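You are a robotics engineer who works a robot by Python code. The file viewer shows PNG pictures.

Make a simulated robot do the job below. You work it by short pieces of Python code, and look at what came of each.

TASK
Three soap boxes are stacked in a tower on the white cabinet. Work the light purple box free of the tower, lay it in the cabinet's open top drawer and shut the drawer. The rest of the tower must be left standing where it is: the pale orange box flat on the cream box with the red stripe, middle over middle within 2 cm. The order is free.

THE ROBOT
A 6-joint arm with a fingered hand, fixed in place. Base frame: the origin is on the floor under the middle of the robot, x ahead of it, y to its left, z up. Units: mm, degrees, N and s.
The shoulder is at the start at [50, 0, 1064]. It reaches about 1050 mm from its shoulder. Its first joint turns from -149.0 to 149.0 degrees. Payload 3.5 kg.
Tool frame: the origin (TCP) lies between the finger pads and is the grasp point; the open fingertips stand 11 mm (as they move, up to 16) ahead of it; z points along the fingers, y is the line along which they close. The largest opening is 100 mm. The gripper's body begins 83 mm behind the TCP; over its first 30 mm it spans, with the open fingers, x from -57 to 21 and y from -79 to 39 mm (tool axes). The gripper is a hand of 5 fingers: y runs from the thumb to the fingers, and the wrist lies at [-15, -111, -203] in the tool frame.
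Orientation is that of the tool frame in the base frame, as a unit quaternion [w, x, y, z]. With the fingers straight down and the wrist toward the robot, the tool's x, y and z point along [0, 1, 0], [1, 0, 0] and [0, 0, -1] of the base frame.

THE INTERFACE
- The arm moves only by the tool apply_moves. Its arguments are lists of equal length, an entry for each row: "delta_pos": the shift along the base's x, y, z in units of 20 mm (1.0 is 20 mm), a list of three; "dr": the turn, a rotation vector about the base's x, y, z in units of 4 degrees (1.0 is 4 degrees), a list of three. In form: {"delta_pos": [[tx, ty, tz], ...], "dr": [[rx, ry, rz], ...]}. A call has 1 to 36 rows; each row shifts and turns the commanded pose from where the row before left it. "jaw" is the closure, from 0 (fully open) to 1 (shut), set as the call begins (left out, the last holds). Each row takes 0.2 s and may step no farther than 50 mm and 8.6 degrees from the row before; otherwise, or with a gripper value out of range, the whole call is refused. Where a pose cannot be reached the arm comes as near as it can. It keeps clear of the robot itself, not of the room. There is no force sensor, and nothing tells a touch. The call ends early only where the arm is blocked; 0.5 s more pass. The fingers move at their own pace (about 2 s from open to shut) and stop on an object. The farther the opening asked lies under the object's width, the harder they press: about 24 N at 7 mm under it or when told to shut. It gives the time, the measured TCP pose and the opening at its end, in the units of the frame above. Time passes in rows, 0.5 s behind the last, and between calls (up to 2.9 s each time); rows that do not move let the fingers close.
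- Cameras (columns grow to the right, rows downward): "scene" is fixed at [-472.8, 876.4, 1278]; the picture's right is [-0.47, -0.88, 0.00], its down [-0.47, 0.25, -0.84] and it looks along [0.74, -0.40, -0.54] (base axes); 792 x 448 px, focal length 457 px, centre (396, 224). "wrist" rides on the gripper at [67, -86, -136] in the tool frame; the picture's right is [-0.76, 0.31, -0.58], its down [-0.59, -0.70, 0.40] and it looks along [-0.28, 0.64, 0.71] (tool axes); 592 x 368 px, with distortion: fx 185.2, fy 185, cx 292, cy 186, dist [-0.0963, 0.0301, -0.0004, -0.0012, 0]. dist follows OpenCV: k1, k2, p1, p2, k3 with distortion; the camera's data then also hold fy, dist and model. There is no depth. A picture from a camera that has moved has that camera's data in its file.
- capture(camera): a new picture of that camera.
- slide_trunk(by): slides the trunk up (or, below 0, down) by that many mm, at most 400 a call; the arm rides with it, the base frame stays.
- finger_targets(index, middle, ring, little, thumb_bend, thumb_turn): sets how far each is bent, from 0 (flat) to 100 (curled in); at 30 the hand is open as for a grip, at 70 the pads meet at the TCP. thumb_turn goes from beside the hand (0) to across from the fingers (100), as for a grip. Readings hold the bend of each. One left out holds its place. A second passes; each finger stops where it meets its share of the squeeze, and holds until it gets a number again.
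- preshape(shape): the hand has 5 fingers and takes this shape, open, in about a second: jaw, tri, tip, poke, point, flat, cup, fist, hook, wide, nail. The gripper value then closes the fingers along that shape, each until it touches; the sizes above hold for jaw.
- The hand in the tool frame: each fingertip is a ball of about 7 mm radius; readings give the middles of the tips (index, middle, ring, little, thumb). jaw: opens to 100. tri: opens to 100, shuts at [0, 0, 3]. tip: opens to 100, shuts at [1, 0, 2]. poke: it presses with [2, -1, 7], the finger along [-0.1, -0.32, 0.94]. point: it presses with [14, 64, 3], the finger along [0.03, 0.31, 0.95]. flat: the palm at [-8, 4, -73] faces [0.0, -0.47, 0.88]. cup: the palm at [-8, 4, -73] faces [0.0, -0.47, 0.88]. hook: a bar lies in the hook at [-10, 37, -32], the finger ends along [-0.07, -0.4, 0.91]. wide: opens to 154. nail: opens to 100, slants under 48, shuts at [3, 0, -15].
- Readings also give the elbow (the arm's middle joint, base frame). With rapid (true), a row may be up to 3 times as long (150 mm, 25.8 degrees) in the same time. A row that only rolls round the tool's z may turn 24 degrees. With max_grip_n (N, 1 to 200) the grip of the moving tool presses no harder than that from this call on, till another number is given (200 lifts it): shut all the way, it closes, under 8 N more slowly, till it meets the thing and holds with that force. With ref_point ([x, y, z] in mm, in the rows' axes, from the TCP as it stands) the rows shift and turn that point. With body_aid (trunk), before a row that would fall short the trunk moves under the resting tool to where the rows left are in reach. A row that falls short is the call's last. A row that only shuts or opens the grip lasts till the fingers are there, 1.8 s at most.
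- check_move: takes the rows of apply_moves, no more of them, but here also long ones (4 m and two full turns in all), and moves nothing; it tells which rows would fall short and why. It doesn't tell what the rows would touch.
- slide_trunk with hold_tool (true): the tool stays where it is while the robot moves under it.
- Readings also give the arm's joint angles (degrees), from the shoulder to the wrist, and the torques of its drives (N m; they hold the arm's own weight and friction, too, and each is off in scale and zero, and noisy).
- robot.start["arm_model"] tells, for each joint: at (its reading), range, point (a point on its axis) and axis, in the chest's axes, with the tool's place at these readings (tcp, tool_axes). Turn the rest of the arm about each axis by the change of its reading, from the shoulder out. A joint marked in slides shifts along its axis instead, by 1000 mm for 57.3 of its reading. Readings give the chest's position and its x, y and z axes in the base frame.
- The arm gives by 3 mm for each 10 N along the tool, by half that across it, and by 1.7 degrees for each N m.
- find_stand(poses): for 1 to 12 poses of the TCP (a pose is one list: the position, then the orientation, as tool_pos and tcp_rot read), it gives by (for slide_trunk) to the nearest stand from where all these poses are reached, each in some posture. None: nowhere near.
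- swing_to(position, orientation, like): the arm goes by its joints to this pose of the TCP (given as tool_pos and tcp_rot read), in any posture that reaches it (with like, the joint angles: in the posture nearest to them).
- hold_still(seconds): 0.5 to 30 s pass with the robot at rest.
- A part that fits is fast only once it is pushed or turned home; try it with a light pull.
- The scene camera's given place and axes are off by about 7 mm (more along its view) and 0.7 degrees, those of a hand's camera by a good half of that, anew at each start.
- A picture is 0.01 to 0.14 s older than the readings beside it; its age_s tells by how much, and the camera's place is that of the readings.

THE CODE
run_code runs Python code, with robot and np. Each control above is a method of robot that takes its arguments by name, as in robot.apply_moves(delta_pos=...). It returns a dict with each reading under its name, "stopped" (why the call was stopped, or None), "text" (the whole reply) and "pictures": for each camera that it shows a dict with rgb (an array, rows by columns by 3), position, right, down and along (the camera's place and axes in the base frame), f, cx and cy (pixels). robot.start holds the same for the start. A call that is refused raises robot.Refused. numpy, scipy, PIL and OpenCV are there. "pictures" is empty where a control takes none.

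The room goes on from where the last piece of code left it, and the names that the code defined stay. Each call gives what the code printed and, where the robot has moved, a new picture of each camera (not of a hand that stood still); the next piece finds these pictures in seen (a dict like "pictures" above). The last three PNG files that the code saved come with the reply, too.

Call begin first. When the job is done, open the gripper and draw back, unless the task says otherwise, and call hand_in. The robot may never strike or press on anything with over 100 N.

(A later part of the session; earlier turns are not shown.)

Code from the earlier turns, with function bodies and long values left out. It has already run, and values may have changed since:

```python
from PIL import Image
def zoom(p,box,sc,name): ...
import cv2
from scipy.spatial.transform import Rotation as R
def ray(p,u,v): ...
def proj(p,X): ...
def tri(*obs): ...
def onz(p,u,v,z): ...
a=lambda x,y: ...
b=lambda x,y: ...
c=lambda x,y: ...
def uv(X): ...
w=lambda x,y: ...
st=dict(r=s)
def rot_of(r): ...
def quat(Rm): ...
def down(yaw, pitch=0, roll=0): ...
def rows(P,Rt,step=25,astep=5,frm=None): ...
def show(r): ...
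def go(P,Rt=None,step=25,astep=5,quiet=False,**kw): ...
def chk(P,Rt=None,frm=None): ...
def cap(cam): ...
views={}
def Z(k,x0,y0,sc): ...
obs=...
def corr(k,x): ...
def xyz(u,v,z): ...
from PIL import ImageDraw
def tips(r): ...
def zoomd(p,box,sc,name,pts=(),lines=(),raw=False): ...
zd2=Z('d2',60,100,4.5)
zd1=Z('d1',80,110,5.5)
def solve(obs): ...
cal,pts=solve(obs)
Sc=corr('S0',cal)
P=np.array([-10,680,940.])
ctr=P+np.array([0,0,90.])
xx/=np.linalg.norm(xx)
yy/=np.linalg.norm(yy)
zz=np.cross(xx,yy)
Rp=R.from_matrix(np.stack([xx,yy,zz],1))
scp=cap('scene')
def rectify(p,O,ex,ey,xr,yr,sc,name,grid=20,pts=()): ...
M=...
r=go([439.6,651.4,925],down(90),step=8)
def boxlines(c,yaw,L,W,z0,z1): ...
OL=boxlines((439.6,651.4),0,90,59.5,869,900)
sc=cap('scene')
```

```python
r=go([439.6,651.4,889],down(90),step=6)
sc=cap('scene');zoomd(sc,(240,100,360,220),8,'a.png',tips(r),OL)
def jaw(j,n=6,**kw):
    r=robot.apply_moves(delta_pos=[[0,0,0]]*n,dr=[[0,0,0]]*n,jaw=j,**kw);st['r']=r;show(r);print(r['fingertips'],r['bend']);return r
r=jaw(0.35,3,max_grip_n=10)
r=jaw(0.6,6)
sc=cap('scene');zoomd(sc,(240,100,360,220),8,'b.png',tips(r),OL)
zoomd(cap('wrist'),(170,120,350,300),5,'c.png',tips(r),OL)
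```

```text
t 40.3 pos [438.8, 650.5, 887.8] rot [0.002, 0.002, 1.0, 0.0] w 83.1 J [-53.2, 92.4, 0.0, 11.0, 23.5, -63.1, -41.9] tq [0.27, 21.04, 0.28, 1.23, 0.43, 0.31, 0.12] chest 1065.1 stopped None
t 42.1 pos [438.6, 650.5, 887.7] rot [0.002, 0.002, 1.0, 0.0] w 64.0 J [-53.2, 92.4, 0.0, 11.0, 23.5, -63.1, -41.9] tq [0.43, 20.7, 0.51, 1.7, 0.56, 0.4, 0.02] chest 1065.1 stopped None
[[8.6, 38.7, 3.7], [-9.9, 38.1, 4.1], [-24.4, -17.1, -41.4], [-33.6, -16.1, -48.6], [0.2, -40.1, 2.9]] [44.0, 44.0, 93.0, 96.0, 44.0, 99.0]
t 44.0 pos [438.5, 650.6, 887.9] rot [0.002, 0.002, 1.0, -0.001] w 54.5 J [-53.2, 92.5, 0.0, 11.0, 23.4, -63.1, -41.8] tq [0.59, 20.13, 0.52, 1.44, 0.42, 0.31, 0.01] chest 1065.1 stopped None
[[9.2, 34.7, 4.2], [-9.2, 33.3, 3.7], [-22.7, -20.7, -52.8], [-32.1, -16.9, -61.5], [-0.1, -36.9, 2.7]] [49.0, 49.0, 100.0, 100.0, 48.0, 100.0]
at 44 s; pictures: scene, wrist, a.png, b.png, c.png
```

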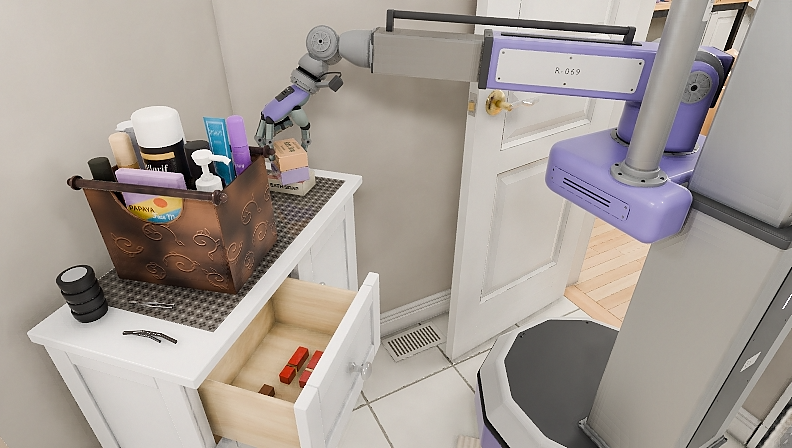

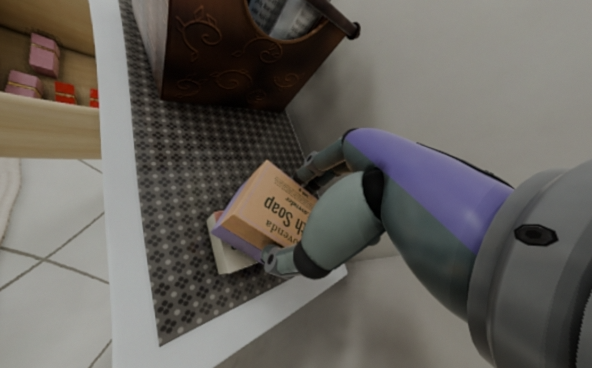

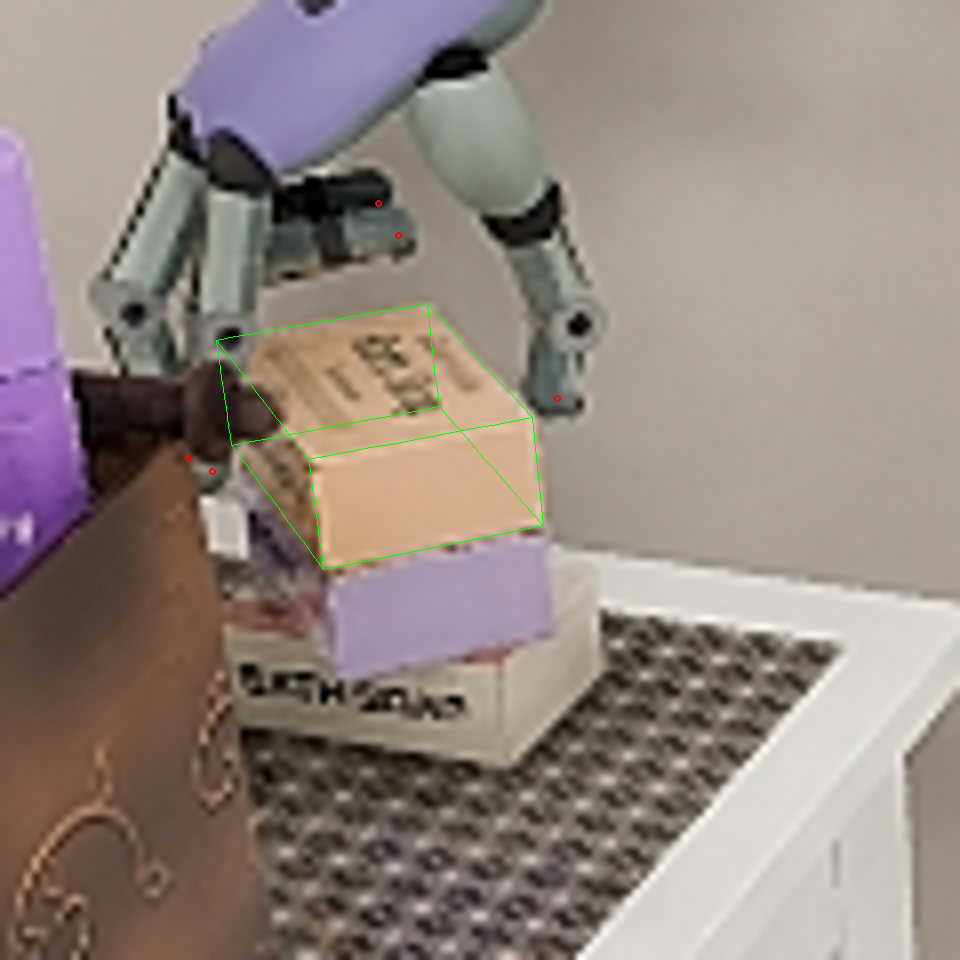

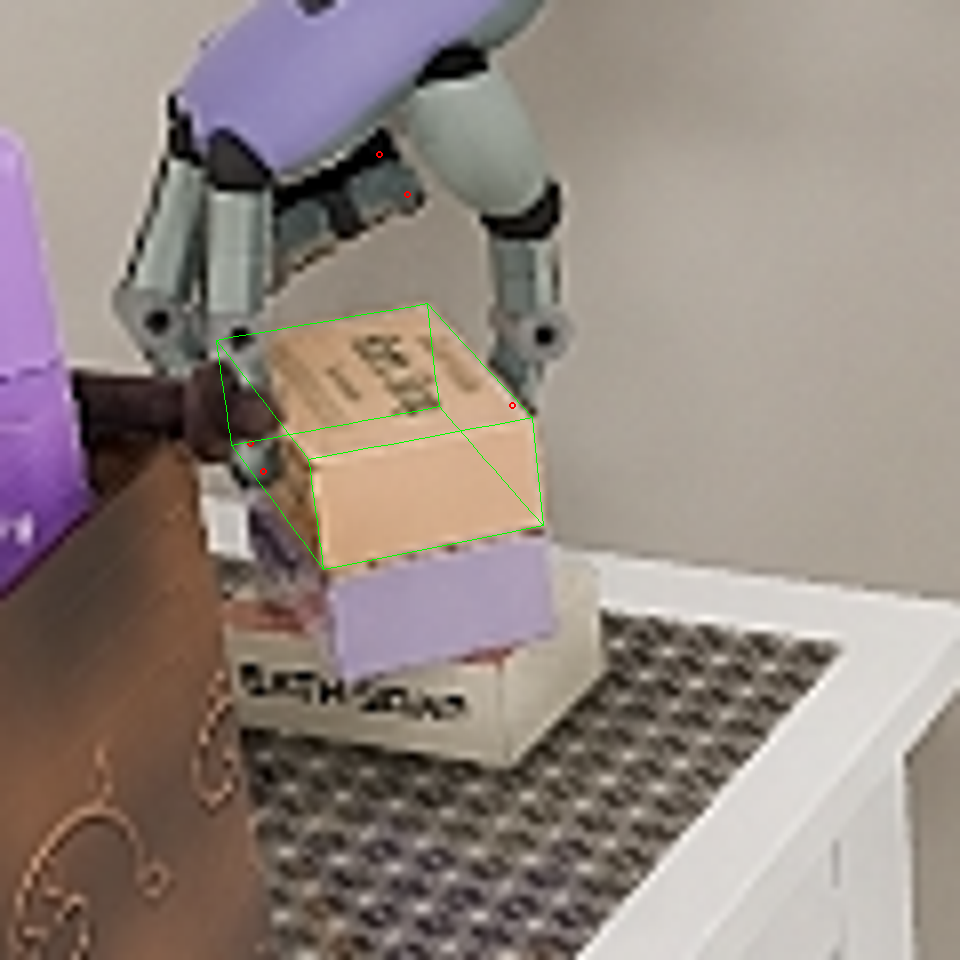

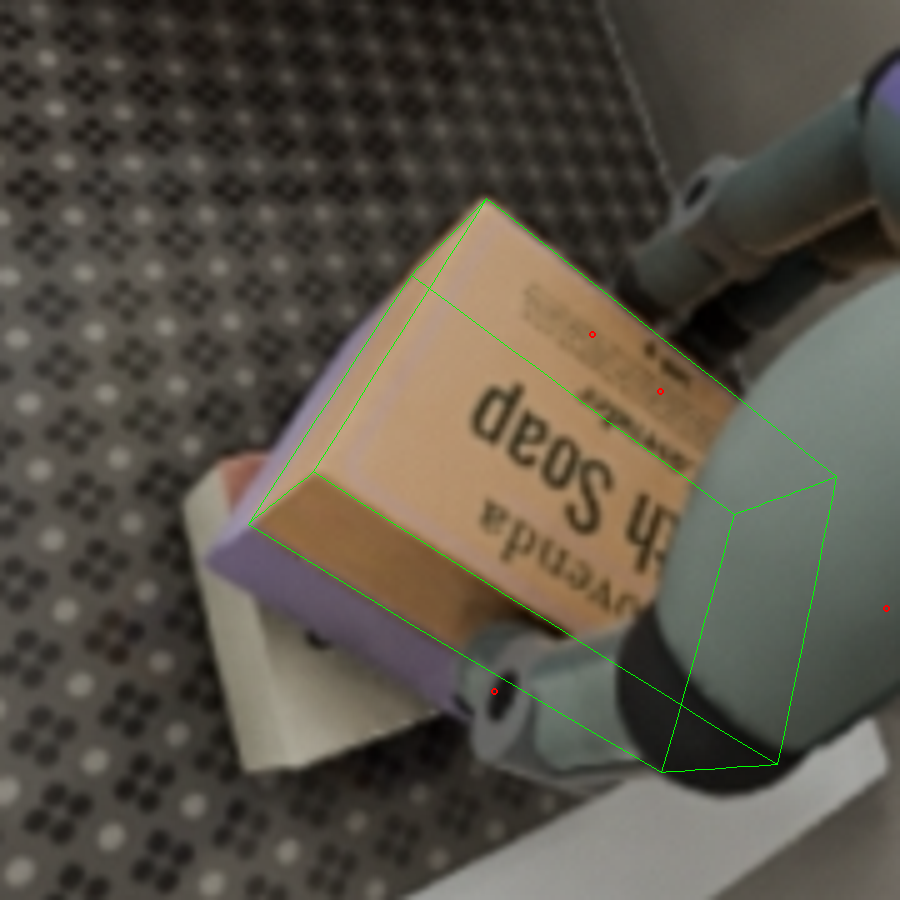

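```python
g_or=dict(r)
r=go([438.5,650.6,920],down(90),step=5)
sc=cap('scene');zoomd(sc,(240,90,360,210),8,'a.png',tips(r),boxlines((439.6,651.4),0,90,58,901,932))
zoomd(cap('wrist'),(170,120,350,300),5,'b.png',tips(r),boxlines((439.6,651.4),0,90,58,901,932))
```

```text
t 45.8 pos [439.4, 651.0, 921.2] rot [-0.003, 0.003, 1.0, -0.002] w 54.4 J [-53.1, 95.2, 0.0, 11.2, 23.3, -66.2, -40.5] tq [0.85, 20.99, 0.49, 3.81, 0.68, 0.45, 0.07] chest 1065.1 stopped None
at 46 s; pictures: scene, wrist, a.png, b.png
```

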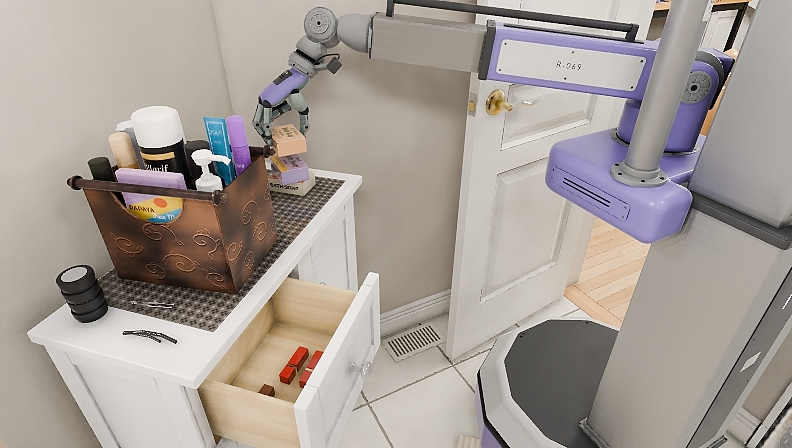

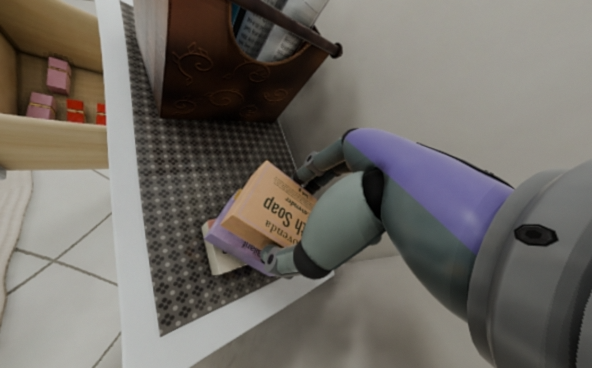

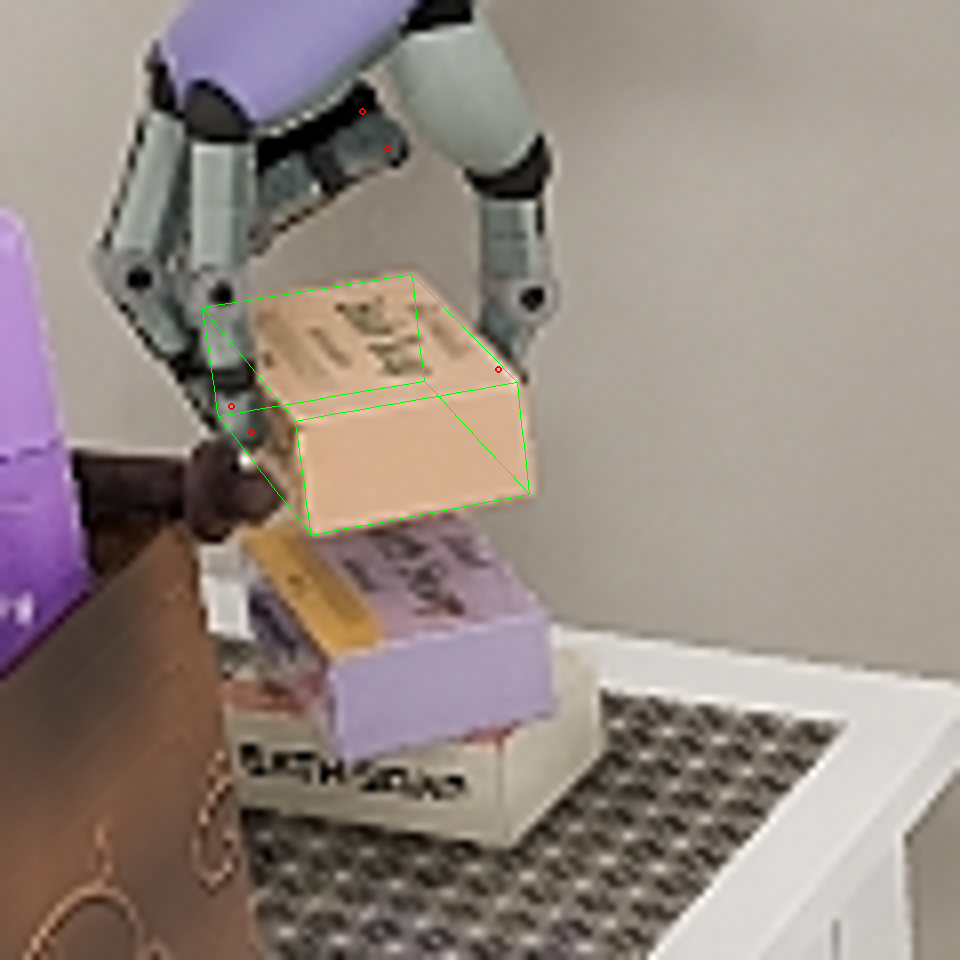

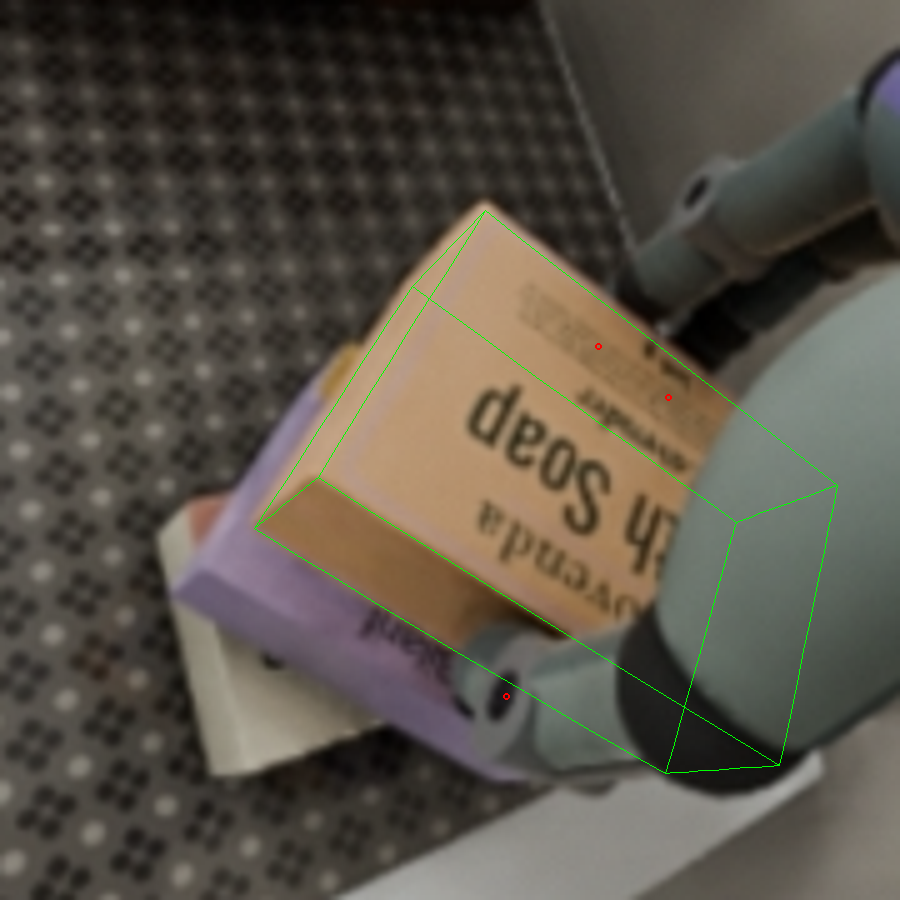

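```python
PK=xyz(-266,710,0)
r=go([PK[0],PK[1],915],down(45),step=12,astep=3)
r=go([PK[0],PK[1],875],down(45),step=8)
zoomd(cap('wrist'),(120,80,400,320),4,'a.png',tips(r),boxlines(PK,-45,90,59,805,805.1))
r=go([PK[0],PK[1],838],down(45),step=6)
zoomd(cap('scene'),(220,110,360,250),7,'b.png',tips(r),boxlines(PK,-45,90,59,805,805.1))
```

```text
t 49.2 pos [312.6, 690.4, 914.0] rot [0.004, 0.382, 0.924, 0.003] w 52.7 J [-72.1, 94.9, 0.0, 8.6, -18.4, -61.9, 30.8] tq [0.62, 20.83, 0.37, 3.9, -0.44, 0.56, -0.02] chest 1065.1 stopped None
t 50.6 pos [314.1, 689.7, 874.6] rot [0.0, 0.381, 0.924, -0.003] w 53.5 J [-71.8, 91.5, 0.0, 8.6, -18.2, -59.1, 31.5] tq [0.18, 19.85, 0.3, 1.44, -0.49, 0.65, 0.08] chest 1065.1 stopped None
t 52.4 pos [313.9, 689.1, 838.5] rot [0.001, 0.382, 0.924, 0.001] w 53.2 J [-71.8, 88.1, 0.0, 8.6, -19.1, -55.5, 32.9] tq [0.72, 20.03, 0.49, -0.91, -0.42, 0.57, 0.06] chest 1065.1 stopped None
at 52 s; pictures: scene, wrist, a.png, b.png
```

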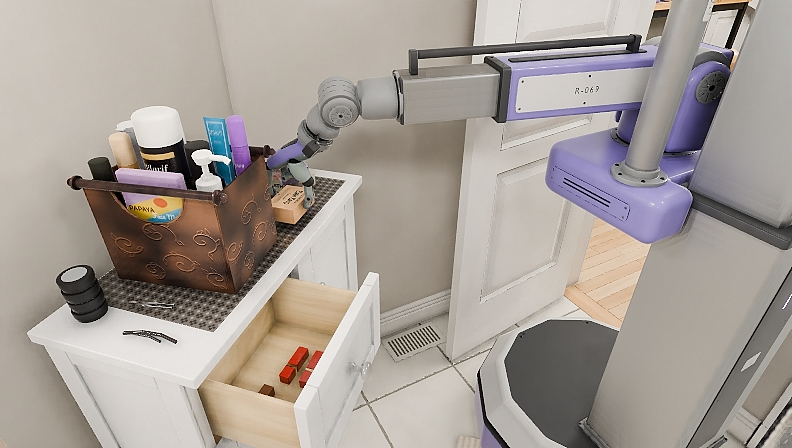

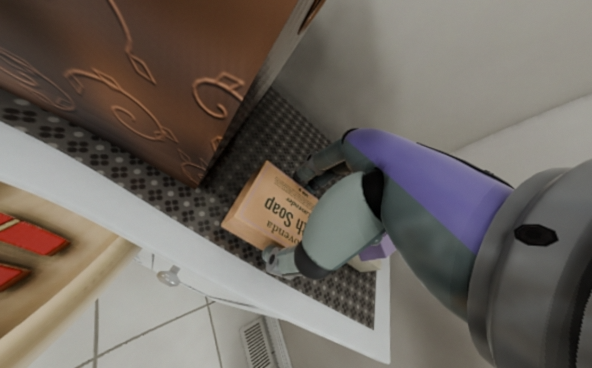

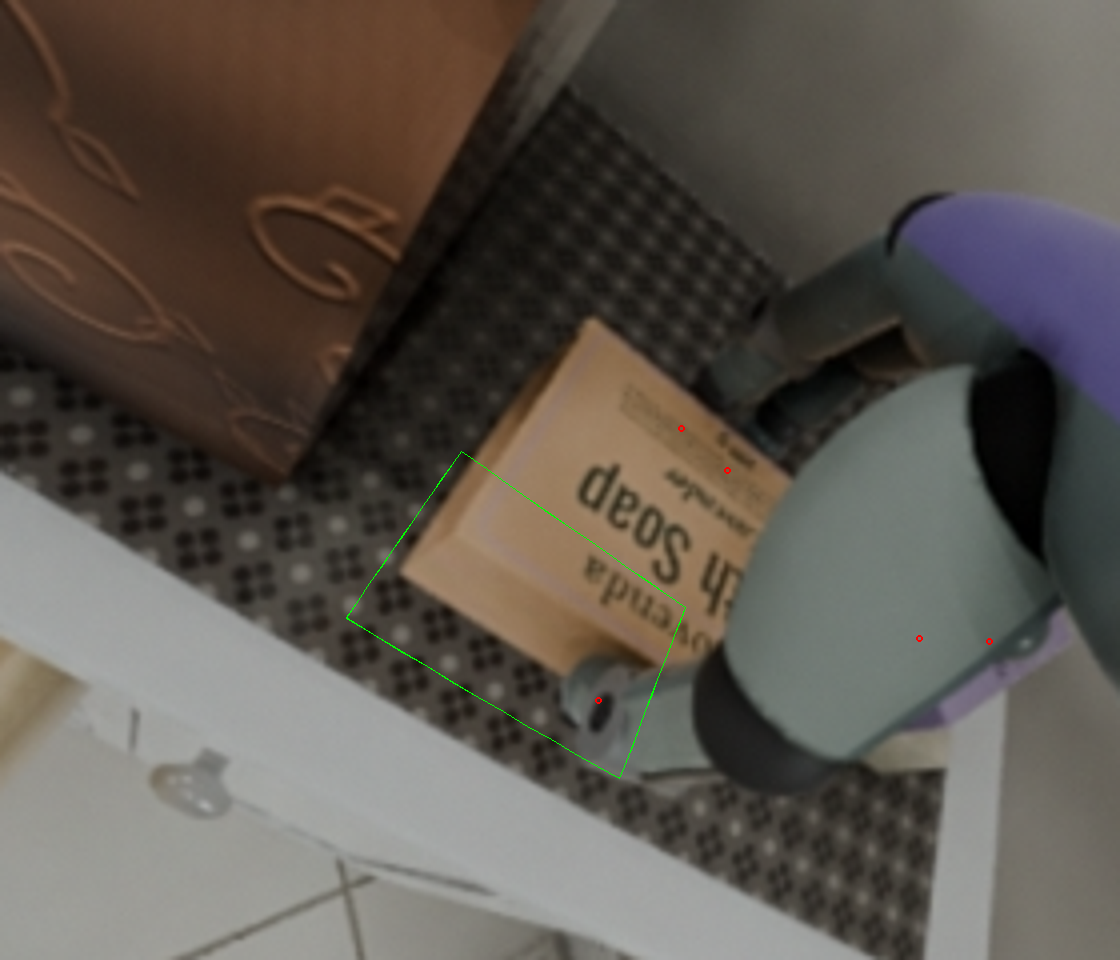

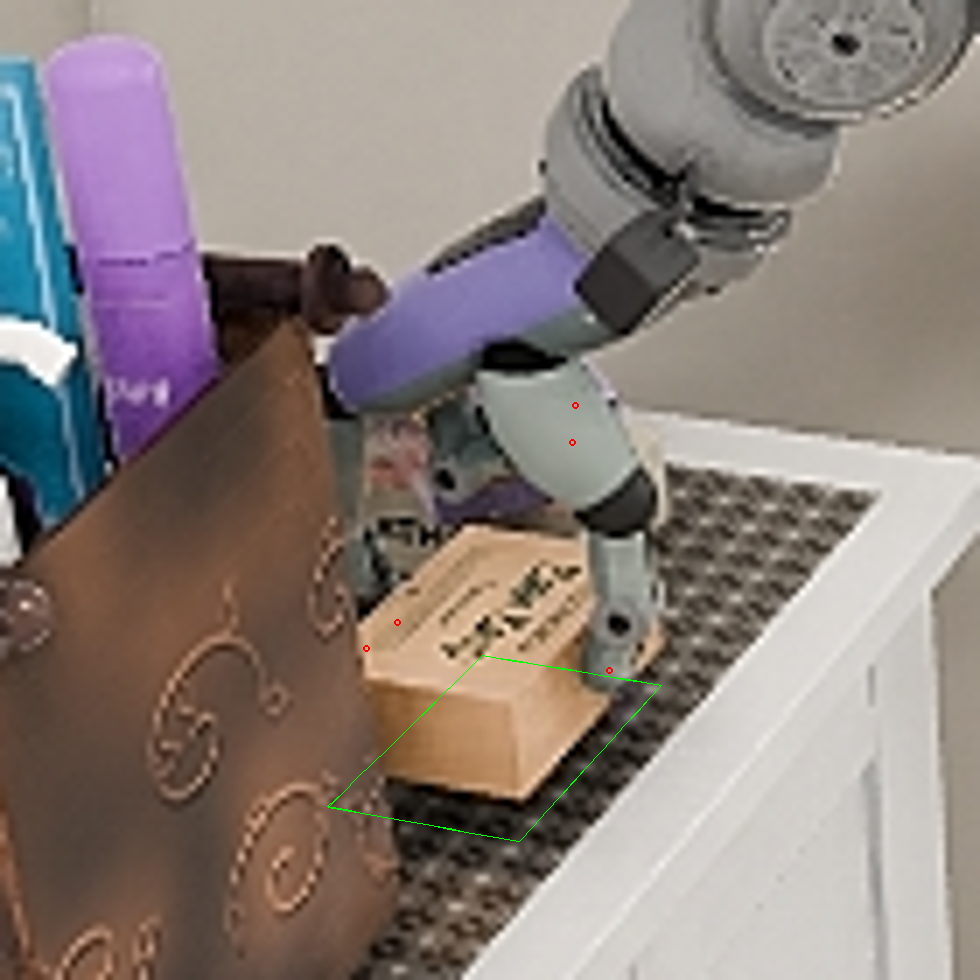

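```python
def tq(n=4):
    return np.mean([robot.capture(camera='wrist').get('joint torques',[np.nan]*7) for _ in range(n)],0).round(2)
def rel(d,n=1,pad=0,**kw):
    r=robot.apply_moves(delta_pos=[(np.array(d,float)/20/n).tolist()]*n+[[0,0,0]]*pad,dr=[[0,0,0]]*(n+pad),**kw);st['r']=r;show(r);return r
r=rel([0,0,-9],3)
for i in range(4):
    r=rel([0,0,-2],1,1)
    if r['joint torques'][1]<17.5: break
zoomd(cap('scene'),(220,110,360,250),7,'b.png',tips(r),boxlines(PK,-45,90,59,805,805.1))
```

```text
t 53.3 pos [314.4, 689.6, 830.6] rot [0.001, 0.382, 0.924, 0.0] w 53.6 J [-71.8, 87.3, 0.0, 8.6, -19.3, -54.8, 33.2] tq [0.71, 20.43, 0.41, -1.47, -0.44, 0.64, 0.09] chest 1065.1 stopped None
t 53.9 pos [313.5, 690.6, 828.3] rot [0.001, 0.382, 0.924, 0.001] w 53.6 J [-71.9, 87.2, 0.0, 8.6, -19.3, -54.6, 33.3] tq [0.44, 20.39, 0.47, -1.38, -0.42, 0.56, 0.06] chest 1065.1 stopped None
t 54.7 pos [314.3, 690.5, 826.1] rot [0.001, 0.382, 0.924, 0.001] w 54.5 J [-71.8, 86.9, 0.0, 8.6, -19.4, -54.4, 33.4] tq [0.88, 19.91, 0.47, -2.03, -0.34, 0.65, -0.01] chest 1065.1 stopped None
t 55.2 pos [313.1, 690.2, 824.7] rot [0.001, 0.382, 0.924, 0.001] w 54.5 J [-71.9, 86.8, 0.0, 8.6, -19.4, -54.3, 33.5] tq [0.36, 20.08, 0.41, -1.27, -0.37, 0.63, 0.06] chest 1065.1 stopped None
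t 55.7 pos [314.1, 690.4, 824.0] rot [0.0, 0.382, 0.924, 0.0] w 54.3 J [-71.8, 86.7, 0.0, 8.6, -19.3, -54.2, 33.4] tq [1.04, 17.31, 0.27, -2.35, -0.31, 0.1, -0.1] chest 1065.2 stopped None
at 56 s; pictures: scene, wrist, b.png
```

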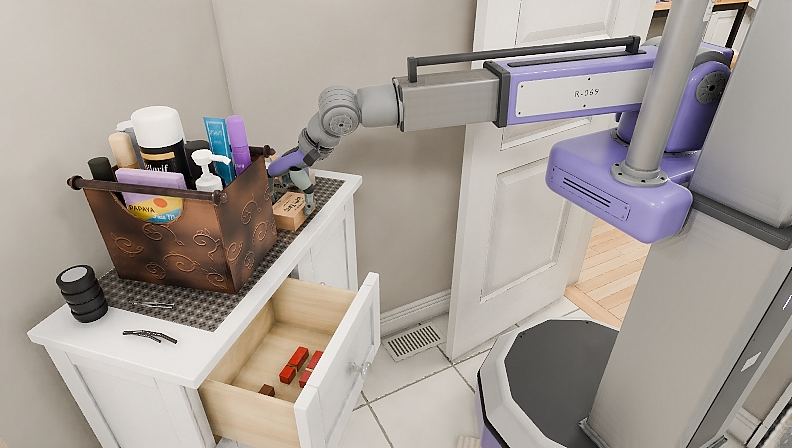

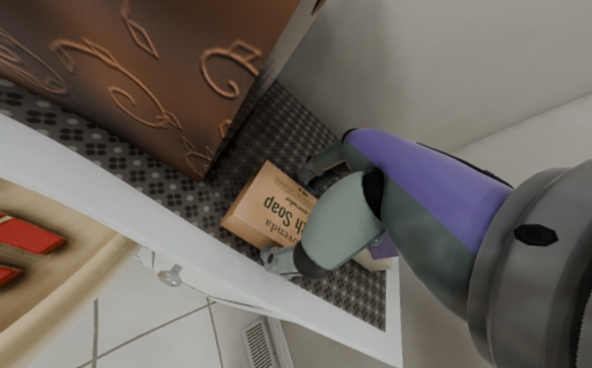

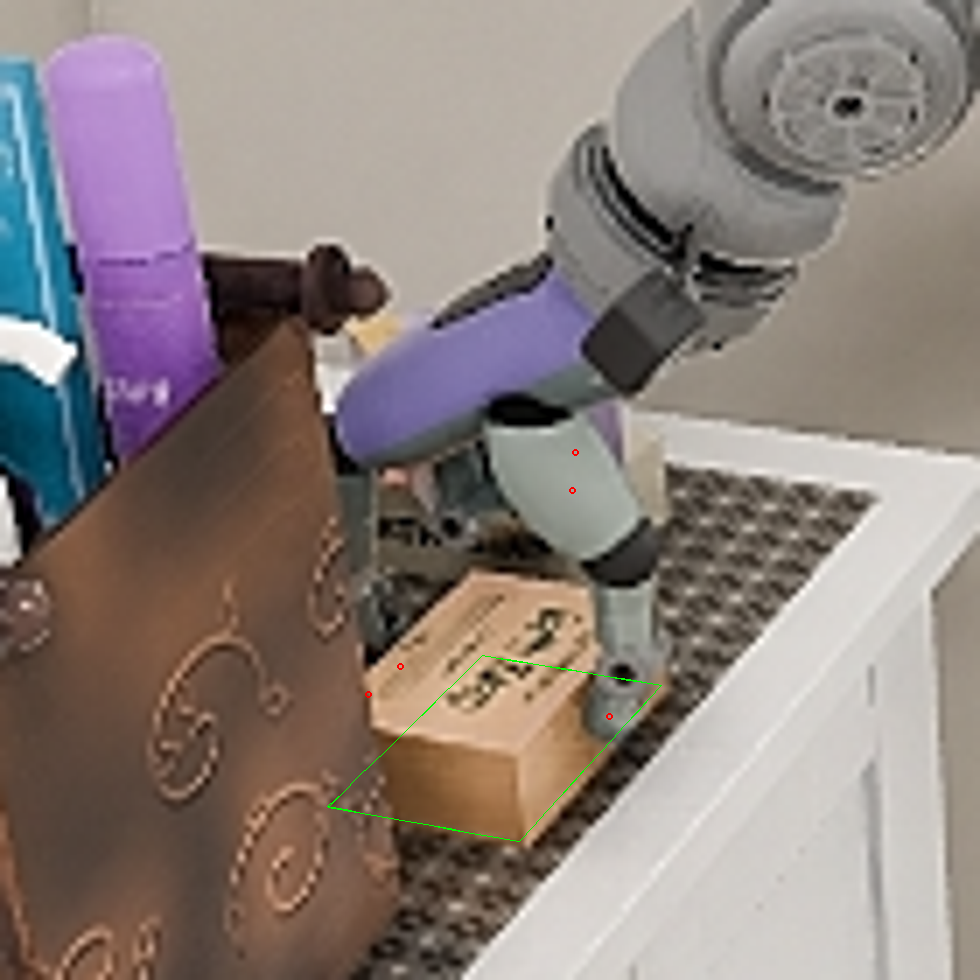

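```python
park=dict(r)
r=jaw(0.25,5)
r=go([PK[0],PK[1],900],down(45),step=8)
views['pk']=cap('wrist')
zoomd(views['pk'],(120,100,400,340),4,'a.png',tips(r),boxlines(PK,-45,90,59,805,836))
r=go(xyz(-290,590,930),down(45))
r=go(xyz(-420,585,850),down(45));views['d3']=cap('wrist')
zoom(views['d3'],(40,80,340,330),4,'b.png')
```

```text
t 57.9 pos [314.7, 689.4, 823.4] rot [0.001, 0.382, 0.924, 0.001] w 72.4 J [-71.8, 86.6, 0.0, 8.6, -19.5, -54.1, 33.5] tq [0.43, 19.78, 0.51, -1.81, -0.39, 0.49, 0.05] chest 1065.1 stopped None
[[8.4, 43.6, 3.2], [-8.8, 44.1, 4.5], [-24.3, -16.5, -41.0], [-33.7, -15.8, -48.9], [0.1, -46.3, 2.6]] [41.0, 40.0, 93.0, 96.0, 40.0, 99.0]
t 60.5 pos [312.5, 691.9, 899.7] rot [-0.003, 0.385, 0.923, 0.0] w 72.4 J [-71.9, 93.6, 0.0, 8.7, -17.9, -60.9, 31.5] tq [0.55, 19.2, 0.54, 2.71, -0.4, 0.53, 0.04] chest 1065.1 stopped None
t 62.5 pos [212.3, 622.1, 930.9] rot [0.001, 0.381, 0.925, 0.0] w 72.4 J [-79.9, 97.3, 0.0, 3.6, -22.0, -67.0, 37.9] tq [0.8, 16.91, 0.5, 5.39, -0.47, 0.45, 0.0] chest 1065.1 stopped None
t 64.4 pos [117.0, 710.8, 846.7] rot [0.002, 0.381, 0.925, -0.001] w 72.4 J [-90.1, 88.9, 0.0, 8.0, -28.5, -63.7, 52.0] tq [1.03, 19.58, 0.39, 0.23, -0.57, 0.45, -0.03] chest 1064.0 stopped None
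at 64 s; pictures: scene, wrist, a.png, b.png
```

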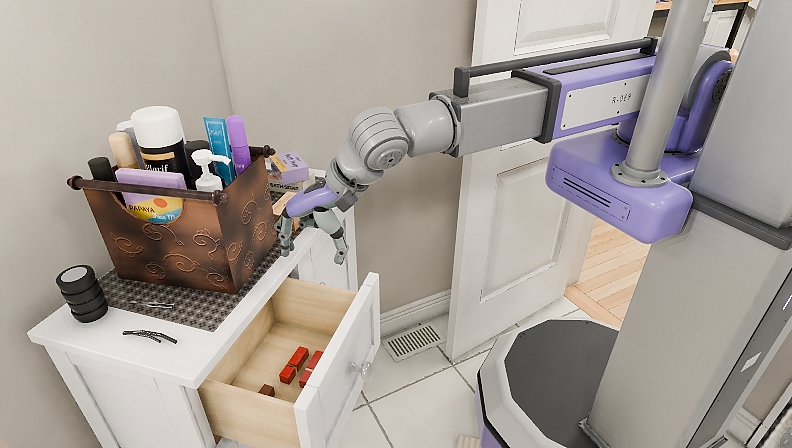

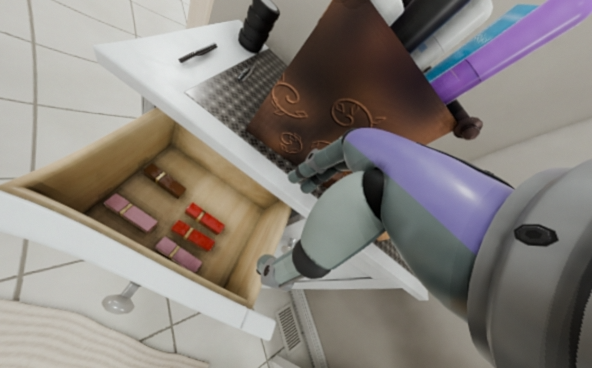

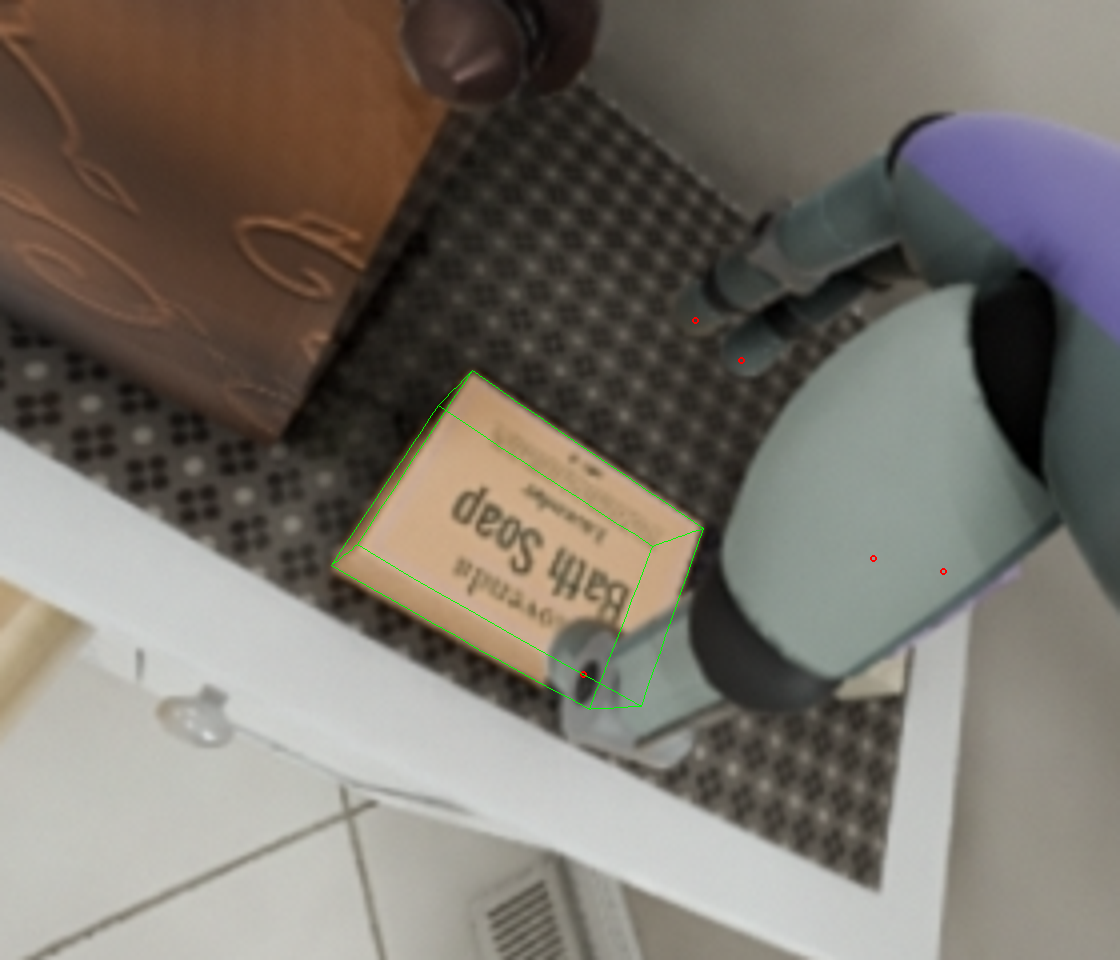

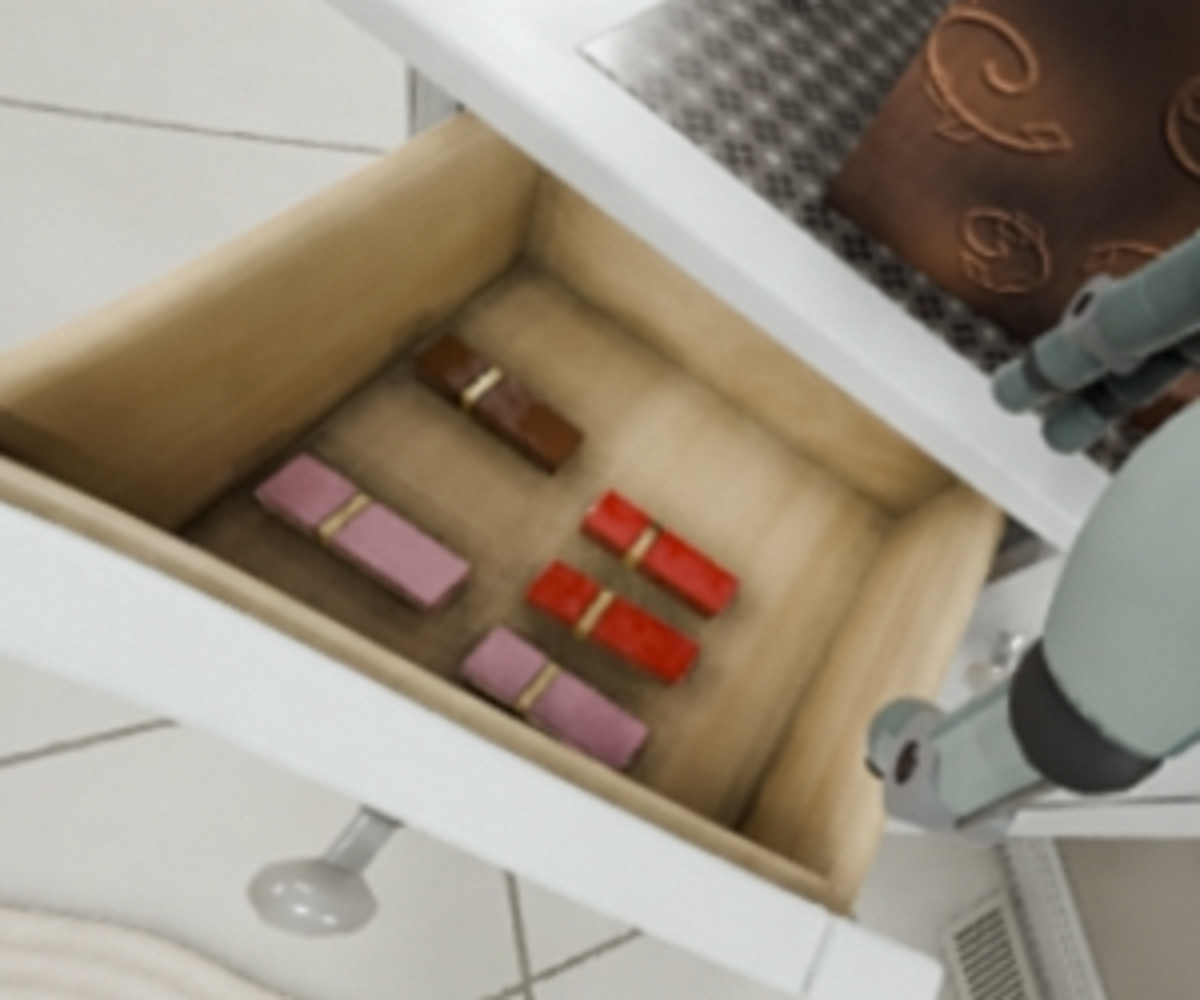

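```python
hand_tip=np.array([(44,12),(44,-8),(43,-35),(42,-78),(36,-87),(20,-101),(2,-112),(-31,-131),(-31,-142),(-32,-153),(-42,-165),(-50,-175),(-58,-187),(-70,-195),(-70,-220),(-100,-241),(-200,-260),(-200,-180),(-152,-172),(-128,-160),(-102,-136),(-93,-123),(-75,-110),(-66,-108),(-58,-52),(-59,-14),(-45,12),(-30,12),(-30,22),(30,22),(30,12)],float)
obst=[[(645,783),(900,783),(900,803),(645,803)],[(658,775),(680,775),(680,783),(658,783)],[(497,600),(513,600),(513,775),(497,775)],[(513,600),(526,600),(526,740),(513,740)],[(711,600),(723,600),(723,740),(711,740)],[(680,803),(900,803),(900,1000),(665,1000)]]
def dens(P,n=12):
    P=np.array(P,float);return np.concatenate([np.linspace(P[i],P[(i+1)%len(P)],max(2,int(np.linalg.norm(P[i]-P[(i+1)%len(P)])/2))) for i in range(len(P))])
from scipy.spatial import cKDTree
OT=cKDTree(np.concatenate([dens(o) for o in obst]));HD=dens(hand_tip)
def clear(v,z): return OT.query(np.stack([v+HD[:,0],z-HD[:,1]],1))[0].min()
for z in range(840,635,-10):
    vs=np.arange(560,675,2);cs=np.array([clear(v,z) for v in vs]);ok=vs[cs>8]
    print(z,vs[cs.argmax()],cs.max().round(0),(ok.min(),ok.max()) if len(ok) else None)
zd3=Z('d3',40,80,4)
obs['dBL']+=[zd3(527,255)];obs['dBR']+=[zd3(897,520)];obs['r1BR']+=[zd3(739,582)];obs['r1BL']+=[zd3(611,489)];obs['r1g']+=[zd3(643,545)];obs['r2g']+=[zd3(594,612)]
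obs['matFL']+=[zd3(578,48)];obs['knob']+=[zd3(311,896)];obs['fRin']+=[zd3(945,968)];obs['brg']+=[zd3(482,385)];obs['p1g']+=[zd3(343,516)]
obs['brBR']=[zd3(584,436),zd2(627,408),zd1(668,438)]
cal2,pts2=solve(obs)
```

```text
840 562 46.0 (np.int64(560), np.int64(620))
830 564 39.0 (np.int64(560), np.int64(608))
820 568 33.0 (np.int64(560), np.int64(594))
810 574 27.0 (np.int64(560), np.int64(592))
800 578 23.0 (np.int64(560), np.int64(592))
790 580 21.0 (np.int64(566), np.int64(592))
780 582 18.0 (np.int64(572), np.int64(592))
770 586 15.0 (np.int64(578), np.int64(592))
760 586 14.0 (np.int64(580), np.int64(592))
750 588 14.0 (np.int64(582), np.int64(592))
740 590 11.0 (np.int64(588), np.int64(594))
730 594 8.0 (np.int64(592), np.int64(594))
720 594 9.0 (np.int64(594), np.int64(594))
710 594 9.0 (np.int64(594), np.int64(594))
700 594 9.0 (np.int64(594), np.int64(596))
690 598 13.0 (np.int64(594), np.int64(602))
680 602 17.0 (np.int64(594), np.int64(614))
670 612 18.0 (np.int64(596), np.int64(628))
660 624 19.0 (np.int64(610), np.int64(644))
650 636 22.0 (np.int64(618), np.int64(658))
640 646 21.0 (np.int64(626), np.int64(658))
cal [-0.44, -0.09, -0.2, 3.97, 3.93, 5.95, 0.39, 0.49, -0.28, -1.22, 0.1, -10.07]
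oA [394.8 680.5 898.8] [-202.  760.  899.] [('v3', 0.9), ('v4', 0.2), ('v5', 0.1), ('S0', 0.9), ('W0', 0.6)]
oB [394.7 621.5 899.3] [-160.  719.  899.] [('v3', 0.5), ('v4', 1.5), ('v5', 0.6), ('S0', 0.4), ('W0', 1.2)]
oC [484.5 621.  899.8] [-97. 782. 900.] [('v3', 0.9), ('v4', 1.2), ('v5', 0.3), ('S0', 0.3), ('W0', 0.6)]
oD [485.  681.2 898.7] [-139.  825.  899.] [('v3', 0.4), ('v4', 0.4), ('v5', 0.3), ('S0', 0.3), ('W0', 0.5)]
obA [393.6 679.4 868.3] [-202.  759.  868.] [('v5', 0.5), ('S0', 0.8), ('W0', 0.3)]
obB [394.4 621.4 869.2] [-161.  718.  869.] [('v3', 0.3), ('v5', 0.4), ('S0', 0.3), ('W0', 0.6)]
pA [394.  680.5 837. ] [-203.  760.  837.] [('v5', 0.7), ('S0', 0.4), ('W0', 0.6)]
pB [394.6 621.7 837.5] [-161.  719.  838.] [('v3', 0.4), ('v5', 0.9), ('S0', 0.3), ('W0', 0.6)]
cFL [386.2 639.9 804.6] [-179.  726.  805.] [('v3', 0.1), ('v5', 0.1), ('S0', 0.1), ('W0', 0.2)]
cFR [428.6 598.  805.6] [-120.  726.  806.] [('v3', 0.2), ('v5', 0.6), ('S0', 0.2), ('W0', 0.4)]
matFR [414.3 531.  805.1] [-83. 668. 805.] [('S0', 0.5), ('W0', 0.9), ('v5', 0.7), ('v2', 0.6)]
matBR [592.9 709.8 800.4] [-83. 921. 800.] [('v5', 0.2), ('v3', 0.2)]
matFL [ 62.6 884.7 800.6] [-581.  670.  801.] [('S0', 0.4), ('W0', 0.8), ('v1', 0.4), ('d2', 0.4), ('d1', 0.9), ('v2', 0.3), ('d3', 1.2)]
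cabFL [-11.8 921.1 796. ] [-660.  643.  796.] [('S0', 0.4), ('v1', 1.2), ('v2', 1.5), ('d1', 3.4)]
bbot [251.8 736.2 808.8] [-342.  699.  809.] [('W0', 0.5), ('v1', 0.6), ('v2', 0.4), ('v5', 0.2)]
dBL [ 71.2 931.9 623.4] [-609.  709.  623.] [('d2', 0.3), ('d1', 0.9), ('W0', 2.0), ('d3', 0.2)]
dBR [237.2 770.2 616.3] [-377.  712.  616.] [('d2', 1.0), ('d1', 1.5), ('W0', 0.5), ('S0', 0.1), ('d3', 0.5)]
fRin [113.  612.8 775.2] [-353.  513.  775.] [('d2', 1.0), ('d1', 1.1), ('S0', 0.2), ('v2', 0.0), ('d3', 1.1)]
fRout [102.4 600.7 773.4] [-352.  497.  773.] [('d2', 1.7), ('d1', 1.1), ('S0', 1.0), ('v2', 1.1)]
fLin [-92.4 816.4 776.7] [-643.  512.  777.] [('d1', 0.2), ('S0', 0.2)]
fLout [-104.7  804.6  774.2] [-643.  495.  774.] [('d1', 0.3), ('S0', 0.3)]
knob [-16.3 682.5 687.9] [-494.  471.  688.] [('d2', 1.0), ('d1', 1.0), ('S0', 0.1), ('W0', 0.6), ('d3', 0.2)]
r1g [ 98.6 777.2 631.4] [-480.  619.  631.] [('d2', 0.5), ('d1', 0.8), ('v2', 1.0), ('W0', 0.7), ('S0', 0.9), ('d3', 0.3)]
r2g [ 73.3 751.4 633.6] [-480.  583.  634.] [('d2', 0.9), ('d1', 0.1), ('v2', 0.1), ('W0', 0.3), ('S0', 1.6), ('d3', 0.0)]
brg [ 44.9 857.  633.6] [-574.  638.  634.] [('d2', 0.3), ('d1', 0.6), ('v2', 0.2), ('W0', 0.3), ('d3', 0.5)]
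p1g [ -6.2 806.9 629.7] [-575.  566.  630.] [('d2', 0.8), ('d1', 1.2), ('v2', 0.8), ('d3', 0.4)]
r1BR [135.8 750.8 632.6] [-435.  627.  633.] [('d2', 0.9), ('d1', 1.1), ('S0', 0.2), ('W0', 0.6), ('d3', 0.4)]
r1BL [ 88.1 802.5 635. ] [-505.  630.  635.] [('d2', 0.6), ('d1', 0.6), ('v2', 1.0), ('W0', 0.5), ('S0', 0.5), ('d3', 0.7)]
sideR [107.4 631.1 740.4] [-370.  522.  740.] [('S0', 4.6), ('v2', 0.5)]
brBR [ 82.9 834.  625.1] [-531.  648.  625.] [('d3', 0.4), ('d2', 0.2), ('d1', 0.4)]
[('S0', [0.6, -0.9]), ('S0', [-0.2, -0.8]), ('d2', [0.1, 1.9]), ('d2', [1.3, -1.9]), ('d2', [0.7, 0.7]), ('S0', [-0.6, 0.6]), ('S0', [1.3, 2.4])]
at 64 s; pictures: none, as the robot has not moved
```

```python
def clear(v,z,p=0):
    c_,s_=np.cos(np.radians(p)),np.sin(np.radians(p))
    return OT.query(np.stack([v+HD[:,0]*c_+HD[:,1]*s_,z+HD[:,0]*s_-HD[:,1]*c_],1))[0].min()
for z in range(820,635,-10):
    out=[]
    for p in (-5,0,5,10,15,20):
        vs=np.arange(565,670,2);cs=np.array([clear(v,z,p) for v in vs]);out.append((p,int(vs[cs.argmax()]),int(cs.max())))
    print(z,out)
```

```text
820 [(-5, 567, 33), (0, 567, 33), (5, 569, 31), (10, 571, 29), (15, 575, 29), (20, 577, 30)]
810 [(-5, 571, 29), (0, 573, 27), (5, 575, 25), (10, 575, 24), (15, 575, 23), (20, 577, 23)]
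800 [(-5, 577, 23), (0, 577, 23), (5, 577, 21), (10, 579, 20), (15, 579, 19), (20, 581, 18)]
790 [(-5, 579, 21), (0, 581, 20), (5, 581, 19), (10, 581, 17), (15, 583, 15), (20, 585, 14)]
780 [(-5, 581, 18), (0, 583, 18), (5, 585, 16), (10, 585, 14), (15, 587, 12), (20, 587, 12)]
770 [(-5, 583, 15), (0, 585, 15), (5, 587, 14), (10, 589, 13), (15, 589, 13), (20, 591, 11)]
760 [(-5, 585, 13), (0, 587, 14), (5, 589, 14), (10, 589, 13), (15, 591, 13), (20, 593, 11)]
750 [(-5, 585, 12), (0, 587, 13), (5, 591, 13), (10, 593, 13), (15, 595, 11), (20, 597, 11)]
740 [(-5, 587, 10), (0, 591, 11), (5, 593, 10), (10, 597, 11), (15, 599, 11), (20, 601, 11)]
730 [(-5, 589, 7), (0, 593, 8), (5, 597, 9), (10, 599, 11), (15, 603, 11), (20, 607, 10)]
720 [(-5, 589, 5), (0, 593, 8), (5, 597, 10), (10, 601, 11), (15, 605, 12), (20, 611, 10)]
710 [(-5, 589, 5), (0, 593, 8), (5, 599, 10), (10, 603, 11), (15, 609, 11), (20, 615, 9)]
700 [(-5, 591, 7), (0, 595, 9), (5, 599, 11), (10, 605, 11), (15, 611, 10), (20, 625, 3)]
690 [(-5, 595, 11), (0, 597, 12), (5, 603, 12), (10, 609, 10), (15, 623, 5), (20, 619, 1)]
680 [(-5, 599, 15), (0, 603, 16), (5, 611, 13), (10, 625, 8), (15, 641, 3), (20, 619, 1)]
670 [(-5, 603, 19), (0, 611, 17), (5, 625, 12), (10, 641, 9), (15, 657, 4), (20, 627, 1)]
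660 [(-5, 611, 22), (0, 625, 18), (5, 637, 15), (10, 655, 10), (15, 665, 1), (20, 661, 0)]
650 [(-5, 621, 24), (0, 635, 21), (5, 651, 15), (10, 661, 4), (15, 665, 0), (20, 637, 0)]
640 [(-5, 631, 27), (0, 645, 21), (5, 655, 10), (10, 609, 1), (15, 663, 0), (20, 665, 0)]
at 64 s; pictures: none, as the robot has not moved
```

```python
cal=cal2
r=robot.preshape(shape='tip');st['r']=r
UD=-458
r=go(xyz(UD,575,830),down(45,5),jaw=0.41)
def stepto(v,z,p=5,u=None,step=6,**kw):
    r=go(xyz(UD if u is None else u,v,z),down(45,p),step=step,astep=2,quiet=True,**kw)
    print(uv(r['tool_pos']),'w',r['width'],'tq',r['joint torques'],r['stopped']);return r
for v,z in ((581,795),(587,770),(591,750)): r=stepto(v,z)
DL=[(xyz(-660,645,783),xyz(-300,645,783)),(xyz(-660,645,803),xyz(-300,645,803)),(xyz(-643,513,775),xyz(-353,513,775)),(xyz(-610,526,740),xyz(-378,526,740)),(xyz(-610,711,617),xyz(-378,711,617)),(xyz(-378,526,617),xyz(-378,711,617)),(xyz(-378,526,740),xyz(-378,711,740))]
views['d4']=cap('wrist')
zoomd(views['d4'],(0,0,400,368),3,'a.png',tips(r),DL)
zoomd(cap('scene'),(180,150,420,420),4,'b.png',tips(r),DL)
```

```text
t 66.3 pos [81.5, 728.3, 829.8] rot [0.016, 0.384, 0.922, 0.043] w 63.4 J [-94.4, 86.4, 0.0, 8.5, -35.7, -61.0, 60.5] tq [1.23, 18.84, 0.39, -2.26, -0.67, 0.37, 0.02] chest 1064.0 stopped None
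[-458.  582.  795.] w 59.8 tq [0.6, 19.27, 0.37, -4.47, -0.73, 0.34, 0.07] None
[-459.  588.  772.] w 59.8 tq [0.23, 19.4, 0.52, -5.77, -0.8, 0.29, 0.04] None
[-458.  590.  749.] w 59.8 tq [-0.01, 19.26, 0.52, -6.18, -0.78, 0.32, 0.07] None
at 70 s; pictures: scene, wrist, a.png, b.png
```

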